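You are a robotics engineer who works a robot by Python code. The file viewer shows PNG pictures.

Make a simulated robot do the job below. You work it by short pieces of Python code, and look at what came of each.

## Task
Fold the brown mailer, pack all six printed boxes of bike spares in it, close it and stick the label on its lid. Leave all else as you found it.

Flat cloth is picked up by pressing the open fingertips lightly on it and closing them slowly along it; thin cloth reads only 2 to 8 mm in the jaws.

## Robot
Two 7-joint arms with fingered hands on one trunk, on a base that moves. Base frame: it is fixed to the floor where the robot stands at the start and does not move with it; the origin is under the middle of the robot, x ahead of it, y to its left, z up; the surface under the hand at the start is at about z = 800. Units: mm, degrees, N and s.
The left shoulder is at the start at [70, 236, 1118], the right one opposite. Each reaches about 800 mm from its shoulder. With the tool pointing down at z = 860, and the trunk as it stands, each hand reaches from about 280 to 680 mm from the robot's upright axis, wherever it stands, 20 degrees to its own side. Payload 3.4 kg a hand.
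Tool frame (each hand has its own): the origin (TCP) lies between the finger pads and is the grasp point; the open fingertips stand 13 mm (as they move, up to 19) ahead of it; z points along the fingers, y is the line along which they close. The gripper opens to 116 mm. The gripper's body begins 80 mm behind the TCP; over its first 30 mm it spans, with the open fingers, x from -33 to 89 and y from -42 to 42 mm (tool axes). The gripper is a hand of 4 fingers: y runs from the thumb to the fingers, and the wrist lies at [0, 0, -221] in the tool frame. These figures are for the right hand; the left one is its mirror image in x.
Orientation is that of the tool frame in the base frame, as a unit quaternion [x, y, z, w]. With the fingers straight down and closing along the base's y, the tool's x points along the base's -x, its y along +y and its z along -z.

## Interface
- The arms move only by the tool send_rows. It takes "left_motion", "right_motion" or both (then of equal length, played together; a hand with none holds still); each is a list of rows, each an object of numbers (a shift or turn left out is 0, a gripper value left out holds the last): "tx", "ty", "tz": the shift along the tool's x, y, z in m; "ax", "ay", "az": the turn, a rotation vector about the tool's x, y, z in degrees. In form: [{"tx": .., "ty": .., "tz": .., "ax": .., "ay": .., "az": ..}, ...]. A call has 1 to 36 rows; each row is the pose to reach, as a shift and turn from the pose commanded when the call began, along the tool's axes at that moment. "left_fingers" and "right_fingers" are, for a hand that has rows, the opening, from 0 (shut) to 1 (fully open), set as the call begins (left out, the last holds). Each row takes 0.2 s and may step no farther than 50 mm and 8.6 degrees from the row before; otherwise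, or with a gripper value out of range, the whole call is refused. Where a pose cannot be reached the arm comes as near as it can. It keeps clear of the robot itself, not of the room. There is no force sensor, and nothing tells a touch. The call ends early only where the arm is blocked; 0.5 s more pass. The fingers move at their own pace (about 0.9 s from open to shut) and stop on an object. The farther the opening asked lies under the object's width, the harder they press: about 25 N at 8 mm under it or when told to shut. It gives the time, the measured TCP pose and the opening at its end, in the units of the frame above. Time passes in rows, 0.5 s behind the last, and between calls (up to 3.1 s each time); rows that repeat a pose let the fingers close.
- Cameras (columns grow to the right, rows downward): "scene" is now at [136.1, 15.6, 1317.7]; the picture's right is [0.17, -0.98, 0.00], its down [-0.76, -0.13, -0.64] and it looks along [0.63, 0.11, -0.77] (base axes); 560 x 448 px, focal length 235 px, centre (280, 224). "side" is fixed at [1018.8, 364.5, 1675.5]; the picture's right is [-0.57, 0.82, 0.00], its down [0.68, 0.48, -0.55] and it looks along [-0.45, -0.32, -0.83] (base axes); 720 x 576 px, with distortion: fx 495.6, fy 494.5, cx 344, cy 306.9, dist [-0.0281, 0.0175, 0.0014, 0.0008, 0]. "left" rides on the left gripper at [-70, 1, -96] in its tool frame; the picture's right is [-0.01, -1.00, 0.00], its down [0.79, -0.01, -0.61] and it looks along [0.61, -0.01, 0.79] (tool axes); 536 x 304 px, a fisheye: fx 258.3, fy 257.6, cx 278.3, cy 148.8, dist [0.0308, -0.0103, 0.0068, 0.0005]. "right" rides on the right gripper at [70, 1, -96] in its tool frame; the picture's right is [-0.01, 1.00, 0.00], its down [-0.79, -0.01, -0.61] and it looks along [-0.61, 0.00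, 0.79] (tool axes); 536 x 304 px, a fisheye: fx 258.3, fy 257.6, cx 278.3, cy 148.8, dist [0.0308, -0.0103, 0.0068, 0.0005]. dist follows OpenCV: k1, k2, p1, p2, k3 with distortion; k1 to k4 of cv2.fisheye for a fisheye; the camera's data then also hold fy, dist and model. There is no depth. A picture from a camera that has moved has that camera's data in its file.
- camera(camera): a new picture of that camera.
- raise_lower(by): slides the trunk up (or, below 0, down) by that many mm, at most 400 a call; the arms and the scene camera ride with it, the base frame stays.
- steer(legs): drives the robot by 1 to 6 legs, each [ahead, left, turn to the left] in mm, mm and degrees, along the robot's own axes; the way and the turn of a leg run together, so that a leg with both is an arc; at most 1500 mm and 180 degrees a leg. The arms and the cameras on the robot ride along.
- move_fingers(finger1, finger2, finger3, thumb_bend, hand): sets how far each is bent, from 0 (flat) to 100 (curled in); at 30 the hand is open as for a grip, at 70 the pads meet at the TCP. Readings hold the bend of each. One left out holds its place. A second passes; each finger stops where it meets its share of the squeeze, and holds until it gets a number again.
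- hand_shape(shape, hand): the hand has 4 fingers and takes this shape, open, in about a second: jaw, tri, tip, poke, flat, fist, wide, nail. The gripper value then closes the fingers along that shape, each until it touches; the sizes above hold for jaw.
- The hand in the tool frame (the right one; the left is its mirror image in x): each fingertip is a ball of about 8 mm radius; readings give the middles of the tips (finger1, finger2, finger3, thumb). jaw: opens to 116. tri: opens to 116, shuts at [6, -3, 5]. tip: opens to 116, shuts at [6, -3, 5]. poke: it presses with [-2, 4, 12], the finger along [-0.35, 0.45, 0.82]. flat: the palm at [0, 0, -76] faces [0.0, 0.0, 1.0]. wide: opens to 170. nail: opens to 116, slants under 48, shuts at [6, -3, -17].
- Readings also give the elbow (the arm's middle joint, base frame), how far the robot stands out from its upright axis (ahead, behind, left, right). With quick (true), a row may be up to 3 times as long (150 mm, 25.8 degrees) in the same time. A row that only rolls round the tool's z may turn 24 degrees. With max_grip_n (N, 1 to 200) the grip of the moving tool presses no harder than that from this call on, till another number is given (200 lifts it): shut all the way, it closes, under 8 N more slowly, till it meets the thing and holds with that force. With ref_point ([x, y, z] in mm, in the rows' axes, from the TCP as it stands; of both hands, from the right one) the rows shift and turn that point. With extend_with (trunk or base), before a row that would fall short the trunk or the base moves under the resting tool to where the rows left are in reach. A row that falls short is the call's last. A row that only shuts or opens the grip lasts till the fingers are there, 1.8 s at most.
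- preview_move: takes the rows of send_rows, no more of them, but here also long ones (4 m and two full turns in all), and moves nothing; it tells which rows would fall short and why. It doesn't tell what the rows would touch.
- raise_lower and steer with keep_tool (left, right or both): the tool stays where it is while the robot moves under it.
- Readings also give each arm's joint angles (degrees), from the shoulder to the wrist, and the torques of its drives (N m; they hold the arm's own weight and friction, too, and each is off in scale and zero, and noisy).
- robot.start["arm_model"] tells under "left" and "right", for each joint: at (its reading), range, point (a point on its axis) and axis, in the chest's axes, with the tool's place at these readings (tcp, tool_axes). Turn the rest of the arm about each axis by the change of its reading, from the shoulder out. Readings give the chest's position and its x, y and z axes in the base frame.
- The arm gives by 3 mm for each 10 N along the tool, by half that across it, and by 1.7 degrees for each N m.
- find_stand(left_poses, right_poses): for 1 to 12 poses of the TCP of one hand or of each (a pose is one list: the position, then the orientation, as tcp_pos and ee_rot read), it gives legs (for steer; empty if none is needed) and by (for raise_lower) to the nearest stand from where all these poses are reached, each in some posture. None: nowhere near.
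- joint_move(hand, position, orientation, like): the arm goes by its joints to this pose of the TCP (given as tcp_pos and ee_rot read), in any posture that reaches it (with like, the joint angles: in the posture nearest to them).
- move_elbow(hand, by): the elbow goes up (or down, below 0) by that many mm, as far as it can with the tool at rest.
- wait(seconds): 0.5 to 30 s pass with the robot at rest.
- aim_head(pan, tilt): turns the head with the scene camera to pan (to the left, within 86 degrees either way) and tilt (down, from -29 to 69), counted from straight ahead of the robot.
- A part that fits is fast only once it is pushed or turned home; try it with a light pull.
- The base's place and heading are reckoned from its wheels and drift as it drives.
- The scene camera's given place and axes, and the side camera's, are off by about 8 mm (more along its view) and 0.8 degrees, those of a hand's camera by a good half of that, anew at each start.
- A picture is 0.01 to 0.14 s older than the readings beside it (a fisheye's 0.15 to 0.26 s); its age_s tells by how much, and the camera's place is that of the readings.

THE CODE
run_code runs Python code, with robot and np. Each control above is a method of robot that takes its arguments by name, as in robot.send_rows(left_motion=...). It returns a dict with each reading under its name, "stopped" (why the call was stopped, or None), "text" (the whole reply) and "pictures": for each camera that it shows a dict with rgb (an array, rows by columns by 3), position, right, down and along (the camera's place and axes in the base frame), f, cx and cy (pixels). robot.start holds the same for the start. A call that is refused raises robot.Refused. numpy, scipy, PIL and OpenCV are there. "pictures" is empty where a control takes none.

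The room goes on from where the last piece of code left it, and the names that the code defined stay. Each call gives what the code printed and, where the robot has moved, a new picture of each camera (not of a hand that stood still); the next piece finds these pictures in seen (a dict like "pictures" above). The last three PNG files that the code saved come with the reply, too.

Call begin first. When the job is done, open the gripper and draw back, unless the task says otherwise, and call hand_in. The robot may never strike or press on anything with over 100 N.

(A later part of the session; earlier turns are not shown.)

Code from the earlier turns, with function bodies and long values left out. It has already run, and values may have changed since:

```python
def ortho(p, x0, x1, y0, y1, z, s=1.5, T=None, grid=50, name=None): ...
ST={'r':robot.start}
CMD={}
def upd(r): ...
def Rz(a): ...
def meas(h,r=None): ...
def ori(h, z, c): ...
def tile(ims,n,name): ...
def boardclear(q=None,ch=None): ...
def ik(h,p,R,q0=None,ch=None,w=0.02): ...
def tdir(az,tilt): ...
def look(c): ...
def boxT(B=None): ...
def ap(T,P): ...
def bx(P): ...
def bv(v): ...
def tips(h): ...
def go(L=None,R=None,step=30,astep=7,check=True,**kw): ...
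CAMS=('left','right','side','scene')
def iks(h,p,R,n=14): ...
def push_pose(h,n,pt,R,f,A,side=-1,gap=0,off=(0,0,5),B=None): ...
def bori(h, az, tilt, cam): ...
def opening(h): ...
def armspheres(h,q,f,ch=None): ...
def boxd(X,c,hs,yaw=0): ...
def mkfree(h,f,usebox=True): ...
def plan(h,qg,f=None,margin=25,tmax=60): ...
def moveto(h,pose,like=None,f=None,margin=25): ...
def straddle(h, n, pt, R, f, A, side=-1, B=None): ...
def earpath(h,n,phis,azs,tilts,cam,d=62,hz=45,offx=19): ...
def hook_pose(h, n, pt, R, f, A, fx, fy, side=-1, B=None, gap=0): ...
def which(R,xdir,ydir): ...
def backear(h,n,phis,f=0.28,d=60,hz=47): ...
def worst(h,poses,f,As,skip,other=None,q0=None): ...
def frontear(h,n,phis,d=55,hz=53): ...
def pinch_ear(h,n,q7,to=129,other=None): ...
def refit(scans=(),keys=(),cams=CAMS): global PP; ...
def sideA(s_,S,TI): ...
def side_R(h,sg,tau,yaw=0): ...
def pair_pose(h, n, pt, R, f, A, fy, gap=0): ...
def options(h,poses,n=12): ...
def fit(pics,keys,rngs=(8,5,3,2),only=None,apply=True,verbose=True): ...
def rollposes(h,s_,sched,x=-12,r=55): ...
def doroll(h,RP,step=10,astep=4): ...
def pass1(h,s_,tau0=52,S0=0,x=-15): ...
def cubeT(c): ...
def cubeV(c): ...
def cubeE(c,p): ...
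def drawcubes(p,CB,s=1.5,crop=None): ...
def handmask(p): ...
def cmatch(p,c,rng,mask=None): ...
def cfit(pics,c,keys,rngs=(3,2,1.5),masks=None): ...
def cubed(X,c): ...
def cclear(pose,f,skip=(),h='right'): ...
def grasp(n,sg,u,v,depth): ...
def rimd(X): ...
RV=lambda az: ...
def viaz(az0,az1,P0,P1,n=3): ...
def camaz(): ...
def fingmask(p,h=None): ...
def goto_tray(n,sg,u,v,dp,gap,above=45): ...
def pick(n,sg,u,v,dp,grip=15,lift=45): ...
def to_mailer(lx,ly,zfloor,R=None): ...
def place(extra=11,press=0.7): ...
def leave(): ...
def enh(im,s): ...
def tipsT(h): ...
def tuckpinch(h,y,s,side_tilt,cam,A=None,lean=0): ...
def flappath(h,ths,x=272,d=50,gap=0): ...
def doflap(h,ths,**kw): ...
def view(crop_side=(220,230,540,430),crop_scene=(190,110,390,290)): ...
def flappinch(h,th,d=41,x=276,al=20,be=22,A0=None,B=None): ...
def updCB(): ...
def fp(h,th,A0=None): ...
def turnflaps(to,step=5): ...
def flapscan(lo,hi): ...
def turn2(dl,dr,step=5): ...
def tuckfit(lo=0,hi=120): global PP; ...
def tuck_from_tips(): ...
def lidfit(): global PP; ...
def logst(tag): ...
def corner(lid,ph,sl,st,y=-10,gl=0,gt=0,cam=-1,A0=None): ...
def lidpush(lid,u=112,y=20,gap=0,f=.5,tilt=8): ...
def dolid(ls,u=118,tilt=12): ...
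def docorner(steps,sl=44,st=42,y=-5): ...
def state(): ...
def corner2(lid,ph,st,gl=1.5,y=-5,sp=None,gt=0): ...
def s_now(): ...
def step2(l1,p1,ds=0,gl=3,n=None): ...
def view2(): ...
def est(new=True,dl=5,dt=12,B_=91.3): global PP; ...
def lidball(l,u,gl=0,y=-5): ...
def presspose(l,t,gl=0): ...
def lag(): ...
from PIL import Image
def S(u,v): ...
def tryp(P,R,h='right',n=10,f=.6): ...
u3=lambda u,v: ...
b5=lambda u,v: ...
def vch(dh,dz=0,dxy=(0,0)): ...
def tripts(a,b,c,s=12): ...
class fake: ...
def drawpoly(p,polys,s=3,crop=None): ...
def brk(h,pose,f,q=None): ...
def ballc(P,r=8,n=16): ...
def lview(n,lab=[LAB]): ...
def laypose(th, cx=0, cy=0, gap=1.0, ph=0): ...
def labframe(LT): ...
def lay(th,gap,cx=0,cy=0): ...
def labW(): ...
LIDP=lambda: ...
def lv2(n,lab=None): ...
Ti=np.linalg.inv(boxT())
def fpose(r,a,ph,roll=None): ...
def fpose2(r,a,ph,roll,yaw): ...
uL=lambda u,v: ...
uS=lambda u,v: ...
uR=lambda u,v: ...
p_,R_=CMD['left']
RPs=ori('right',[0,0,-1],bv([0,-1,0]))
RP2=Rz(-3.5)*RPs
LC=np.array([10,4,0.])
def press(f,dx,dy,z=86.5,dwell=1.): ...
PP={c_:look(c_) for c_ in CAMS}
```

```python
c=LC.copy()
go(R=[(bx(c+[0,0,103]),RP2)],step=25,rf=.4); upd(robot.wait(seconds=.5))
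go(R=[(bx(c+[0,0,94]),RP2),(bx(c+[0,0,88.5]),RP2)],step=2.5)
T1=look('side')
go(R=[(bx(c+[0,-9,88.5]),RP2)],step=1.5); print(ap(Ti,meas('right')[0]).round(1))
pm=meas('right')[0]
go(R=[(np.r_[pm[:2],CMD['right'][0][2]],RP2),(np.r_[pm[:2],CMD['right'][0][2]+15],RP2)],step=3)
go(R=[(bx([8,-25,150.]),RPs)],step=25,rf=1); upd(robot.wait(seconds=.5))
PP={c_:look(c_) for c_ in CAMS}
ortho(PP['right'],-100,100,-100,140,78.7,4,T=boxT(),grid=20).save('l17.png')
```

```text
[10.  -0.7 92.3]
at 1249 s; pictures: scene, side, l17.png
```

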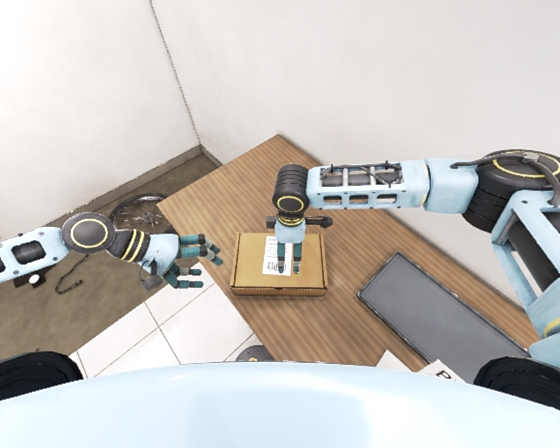

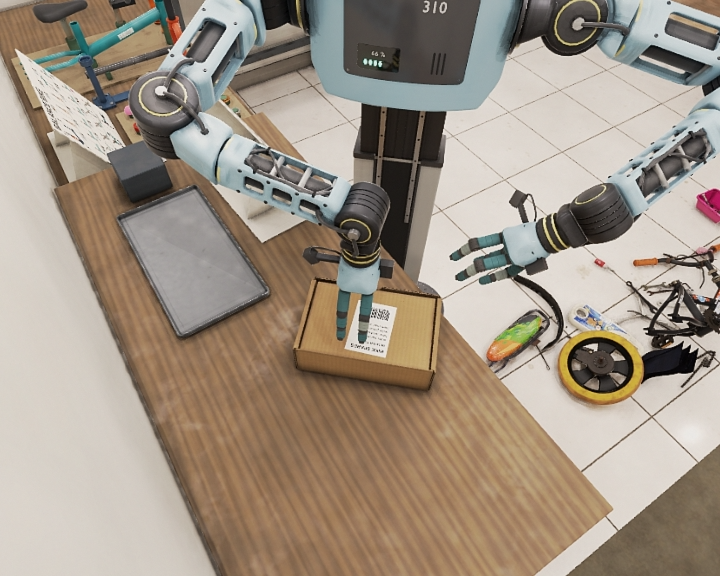

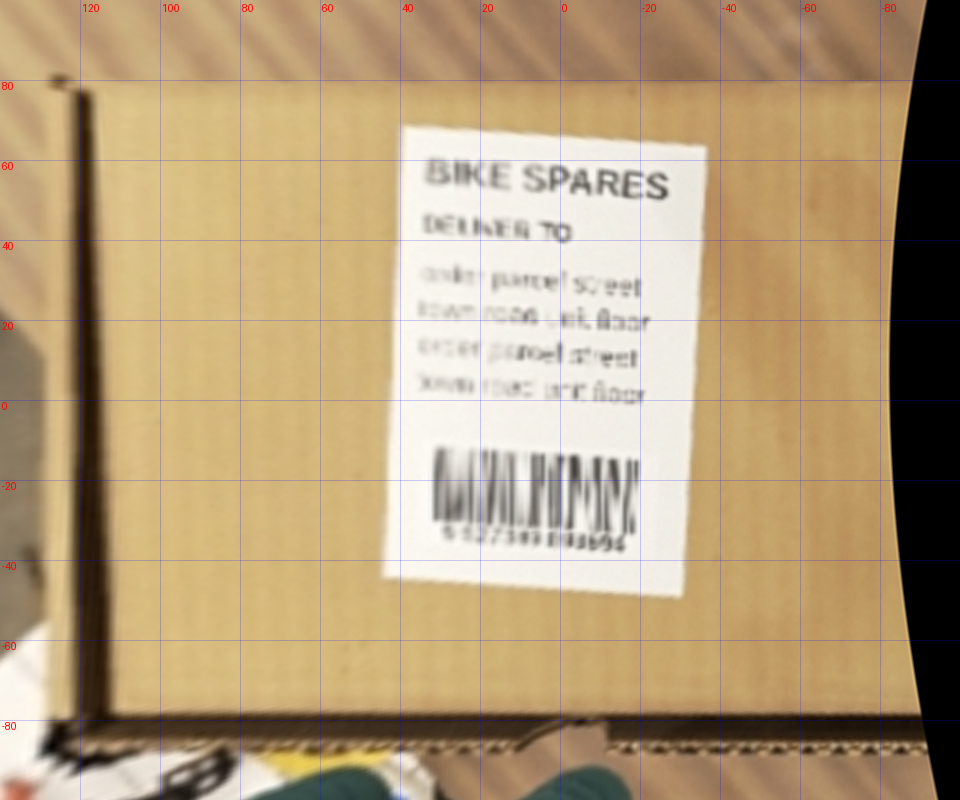

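```python
c=LC+[0,10,0]
go(R=[(bx(c+[0,0,103]),RP2)],step=25,rf=.4); upd(robot.wait(seconds=.5))
go(R=[(bx(c+[0,0,94]),RP2),(bx(c+[0,0,88.5]),RP2)],step=2.5); print(ap(Ti,tips('right')).round(1).tolist())
go(R=[(bx(c+[0,-24,88.5]),RP2)],step=2); print(ap(Ti,meas('right')[0]).round(1),ap(Ti,tips('right')).round(1).tolist())
pm=meas('right')[0]
go(R=[(np.r_[pm[:2],CMD['right'][0][2]],RP2),(np.r_[pm[:2],CMD['right'][0][2]+15],RP2)],step=3)
go(R=[(bx([8,-25,150.]),RPs)],step=25,rf=1); upd(robot.wait(seconds=.5))
PP={c_:look(c_) for c_ in CAMS}
ortho(PP['right'],-100,100,-100,140,78.7,4,T=boxT(),grid=20).save('l18.png')
```

```text
[[-21.5, -2.2, 87.3], [-19.2, 36.9, 86.8], [42.4, 33.0, 89.0], [40.0, -4.3, 87.0]]
[10.4 -5.6 91.9] [[-21.3, -23.5, 86.6], [-19.2, 15.6, 86.5], [42.4, 11.7, 87.3], [40.2, -25.9, 87.2]]
at 1259 s; pictures: scene, side, l18.png
```

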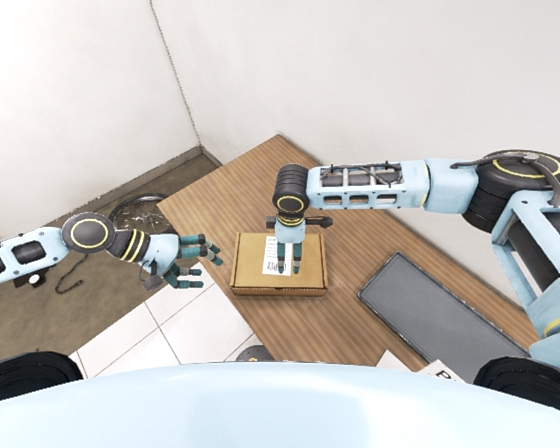

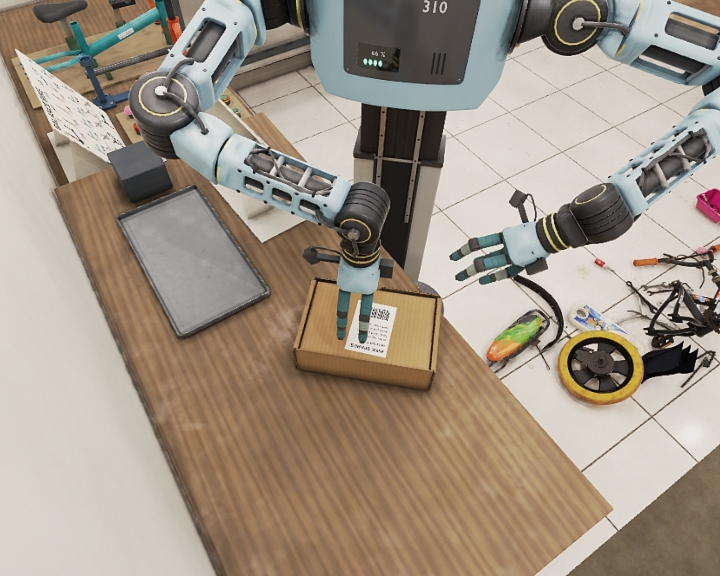

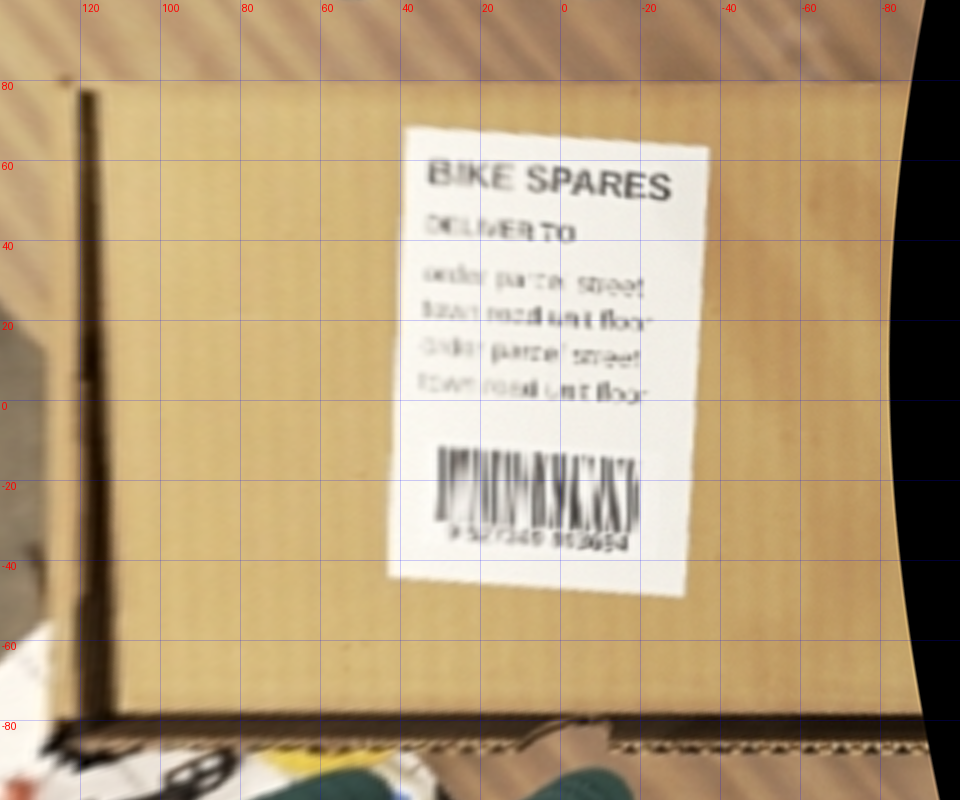

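```python
PL=(bx([-60,215,110.]),ori('left',bv(tdir(-90,15)),bv([0,1,0])))
for c_ in ([0,1,0],[-.5,1,0],[.5,1,0]):
    q,e1,e2=ik('left',PL[0],ori('left',bv(tdir(-90,15)),bv(c_)),[60,20,-90,90,50,-60,40]); print(c_,q.round(0),round(e1,1),round(mkfree('left',1)(q)))
PR=(bx([-70,-165,125.]),ori('right',bv(tdir(90,15)),bv([0,-1,0])))
q2,e1,e2=ik('right',*PR); print(q2.round(0),e1,mkfree('right',1)(q2),boardclear(q2))
print(ST['r']['left_joint angles'])
```

```text
[0, 1, 0] [  64.   73. -101.  124.   72.  -53. -128.] 0.0 63
[-0.5, 1, 0] [  63.   73.  -99.  124.   72.  -54. -101.] 0.0 52
[0.5, 1, 0] [  66.   73. -102.  124.   72.  -53. -155.] 0.0 46
[  72.   65. -108.  129.   67.  -55. -112.] 0.006569670593344186 41.12230333865308 123.32949428460236
[14.6, 84.3, -46.6, 129.2, 107.1, -42.6, -40.0]
at 1259 s; pictures: none, as the robot has not moved
```

```python
go(R=[(bx([-40,-120,150.]),PR[1]),PR],step=25)
PL=(bx([-50,200,110.]),ori('left',bv(tdir(-90,15)),bv([-.2,1,0])))
moveto('left',PL,like=[63,73,-99,124,72,-54,-110],f=1,margin=35); upd(robot.wait(seconds=.5))
PP={c_:look(c_) for c_ in CAMS}
def up(p,s=3): return Image.fromarray(p['rgb']).resize((536*s,304*s),Image.LANCZOS)
up(PP['left']).rotate(180).save('m1.png'); up(PP['right']).rotate(180).save('m2.png')
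```

```text
posture differs [-39.  -3.  43.   0.  -6. -13.  -5.]
at 1267 s; pictures: scene, right, left, side, m1.png, m2.png
```

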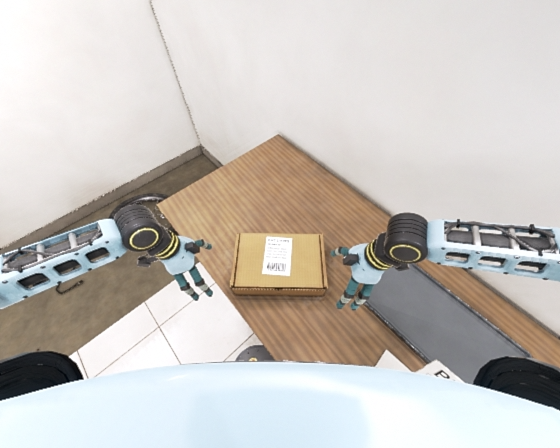

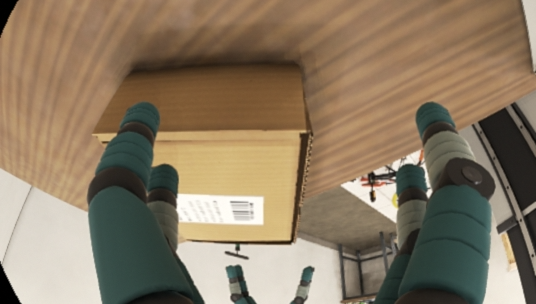

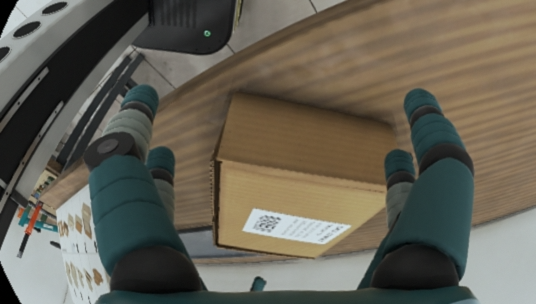

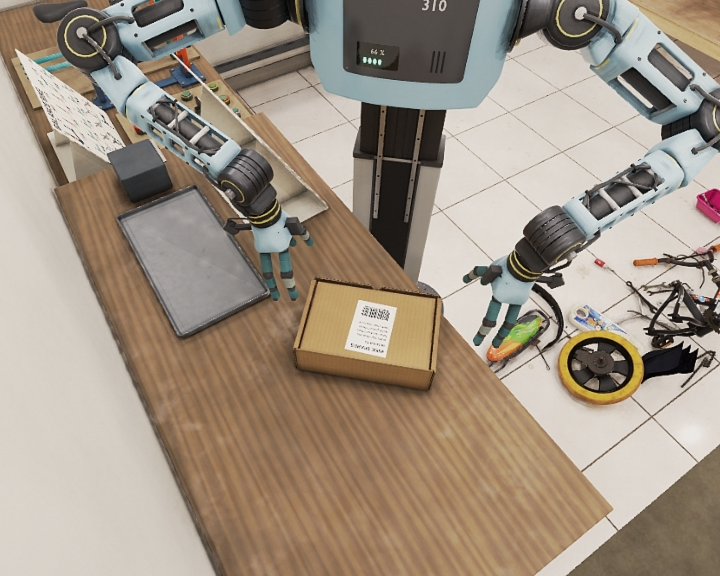

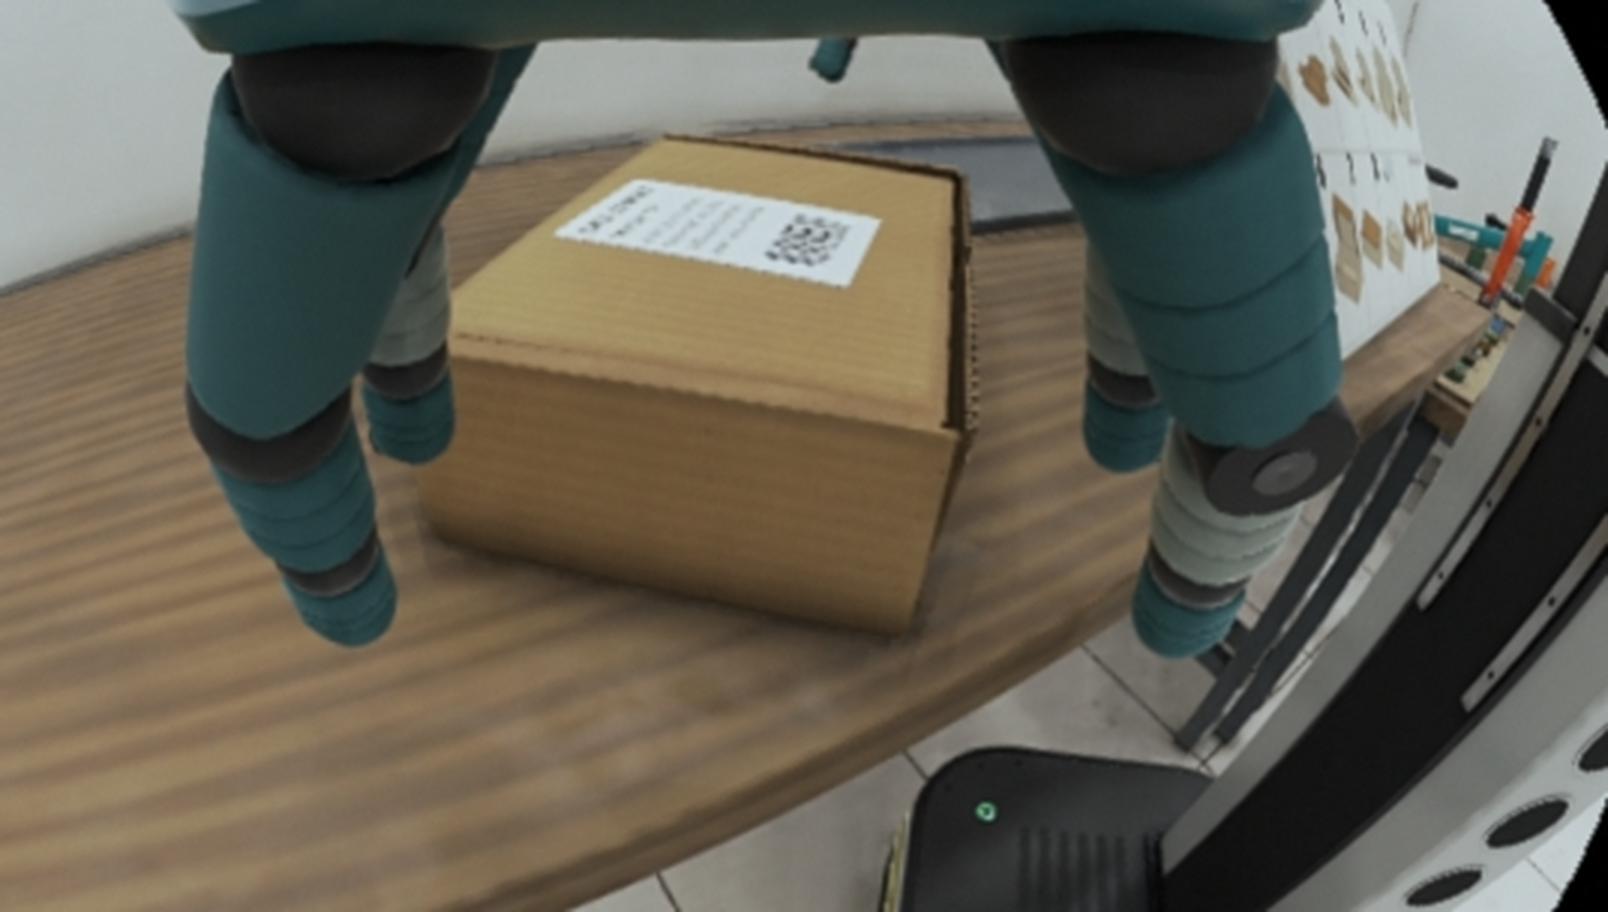

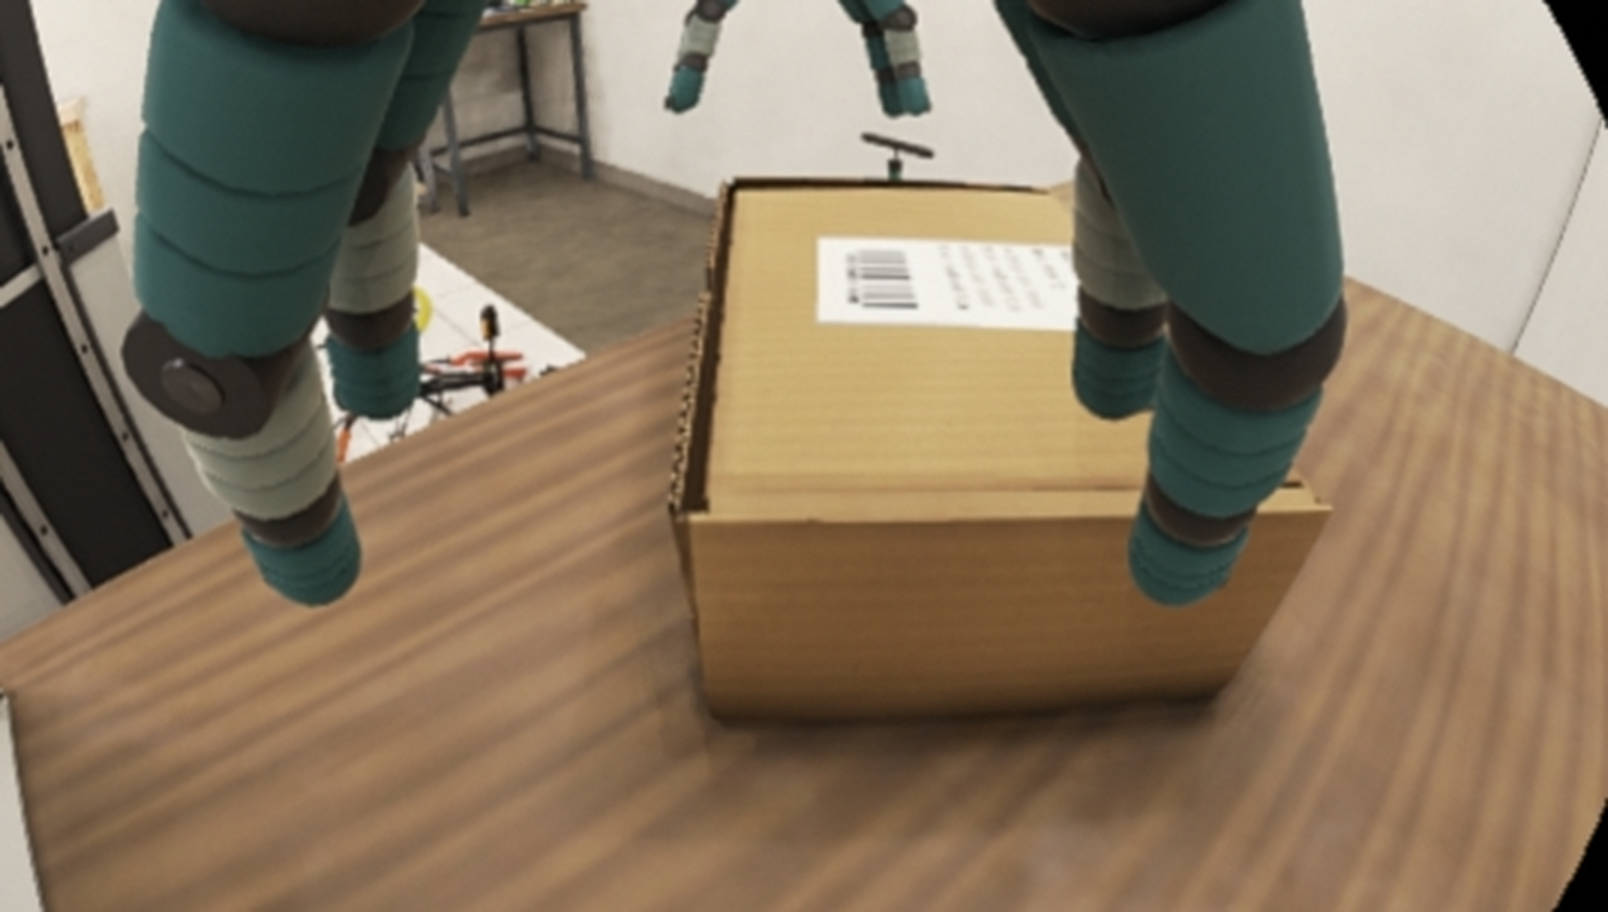

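```python
pl,Rl=CMD['left']; pr,Rr=CMD['right']
go(L=[(pl+[0,0,60],Rl),(pl+bv([20,40,110]),Rl)],R=[(pr+[0,0,40],Rr),(pr+bv([110,-30,110]),Rr)],step=25)
upd(robot.wait(seconds=10)); print(boardclear(),ST['r']['left_opening'],ST['r']['right_opening'])
s0=robot.start['pictures']['side']['rgb']; s1=look('side')['rgb']
tile([Image.fromarray(s).crop((0,0,360,400)).resize((900,1000),Image.LANCZOS) for s in (s0,s1)],2,'n1.png')
Image.fromarray(((s0.astype(float)+s1)/2).astype(np.uint8)).resize((1440,1152),Image.LANCZOS).save('n2.png')
```

```text
191.71274192136335 115.5 115.9
at 1280 s; pictures: scene, right, left, side, n1.png, n2.png
```

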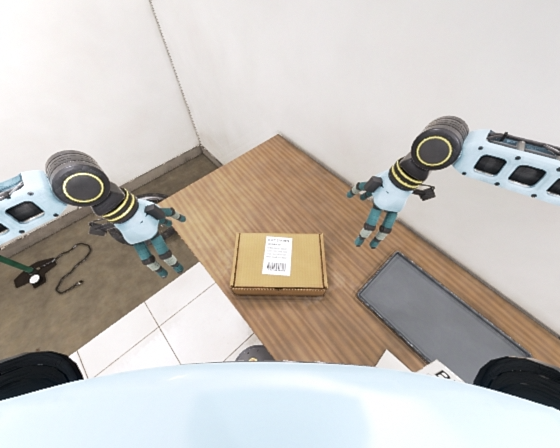

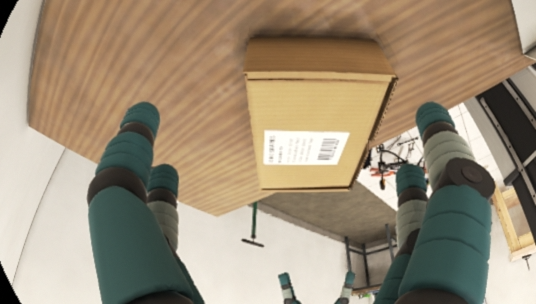

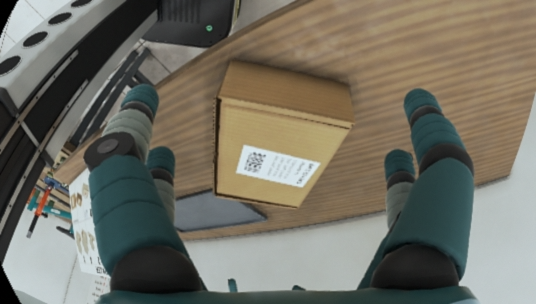

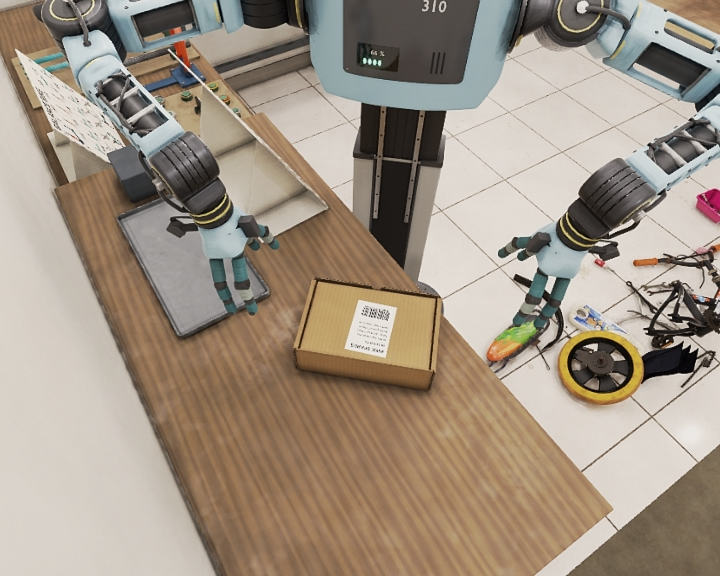

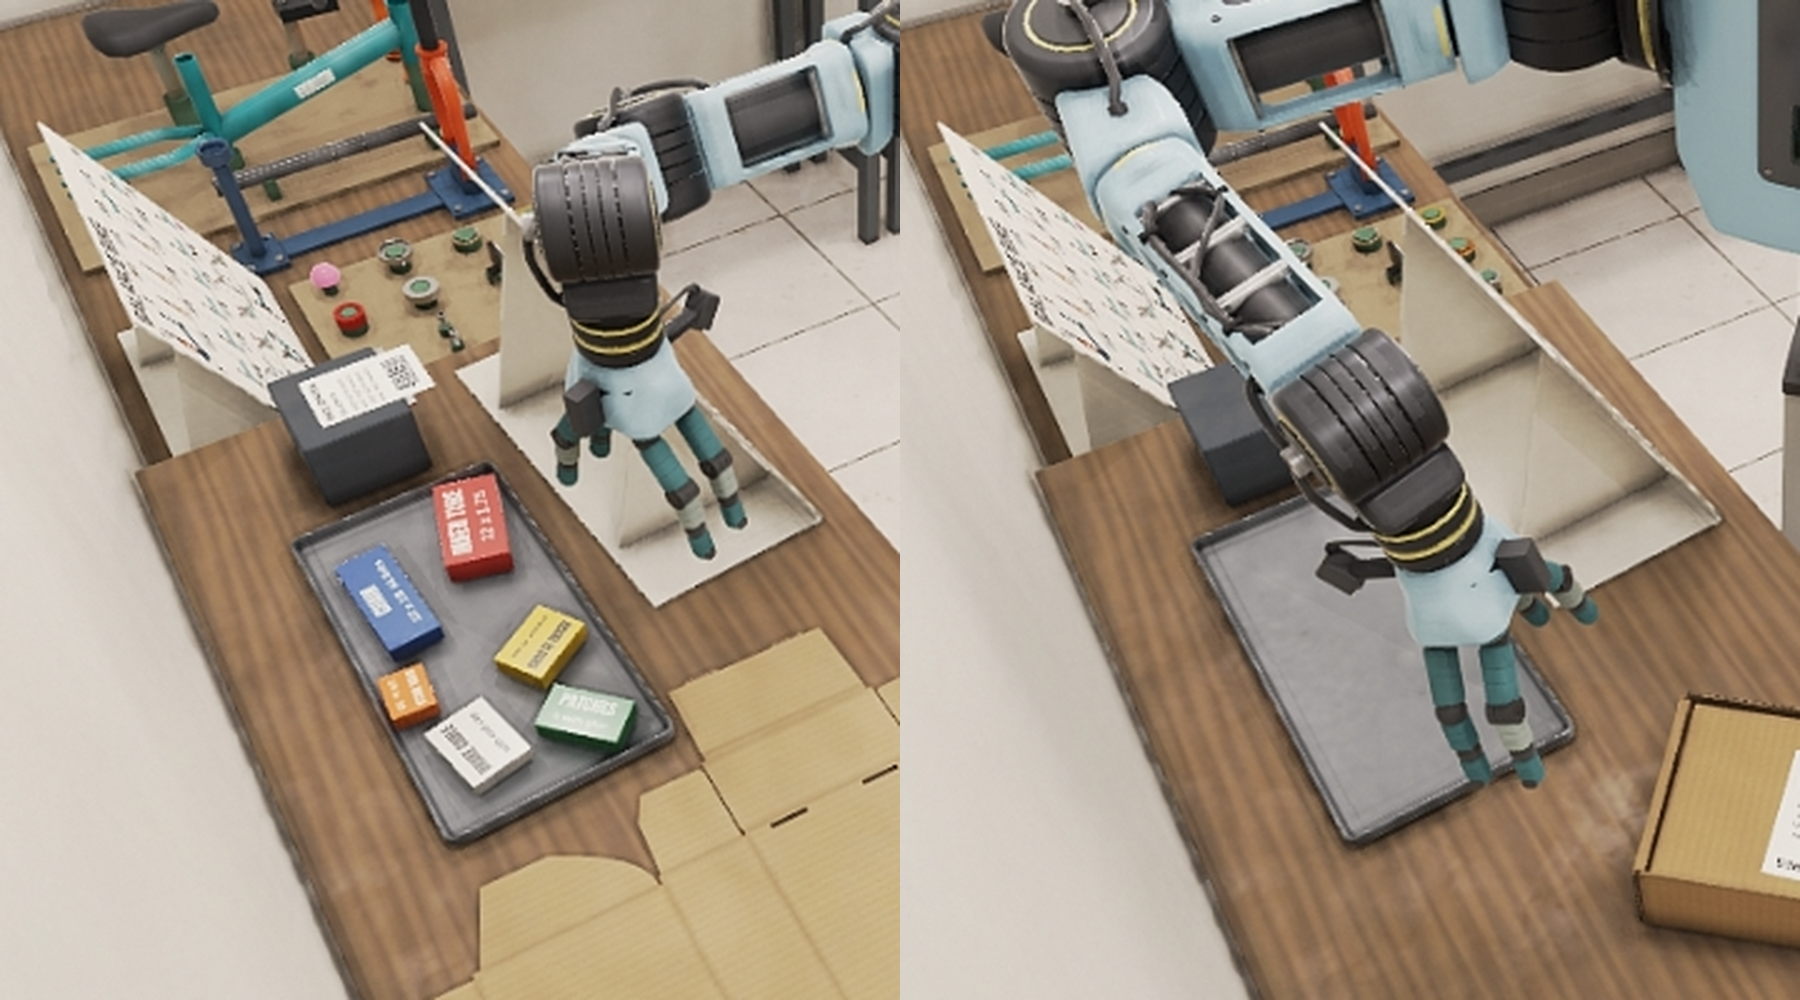

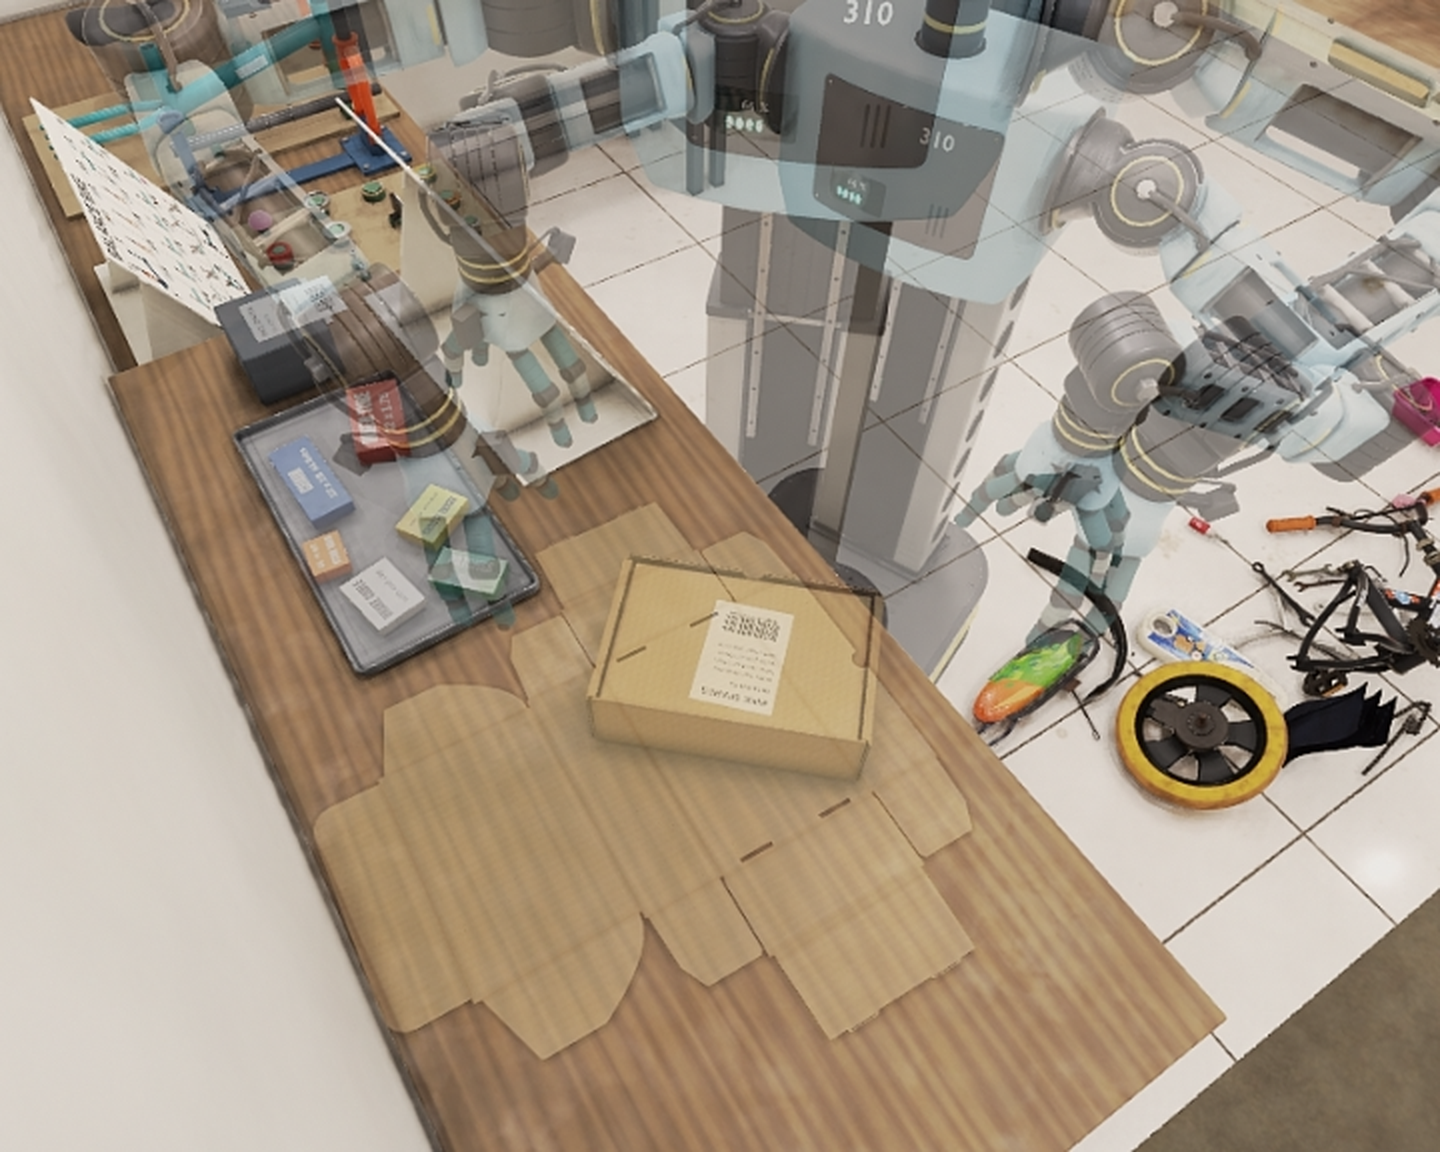

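Request:
hand_in()

```text
Handed in.
```

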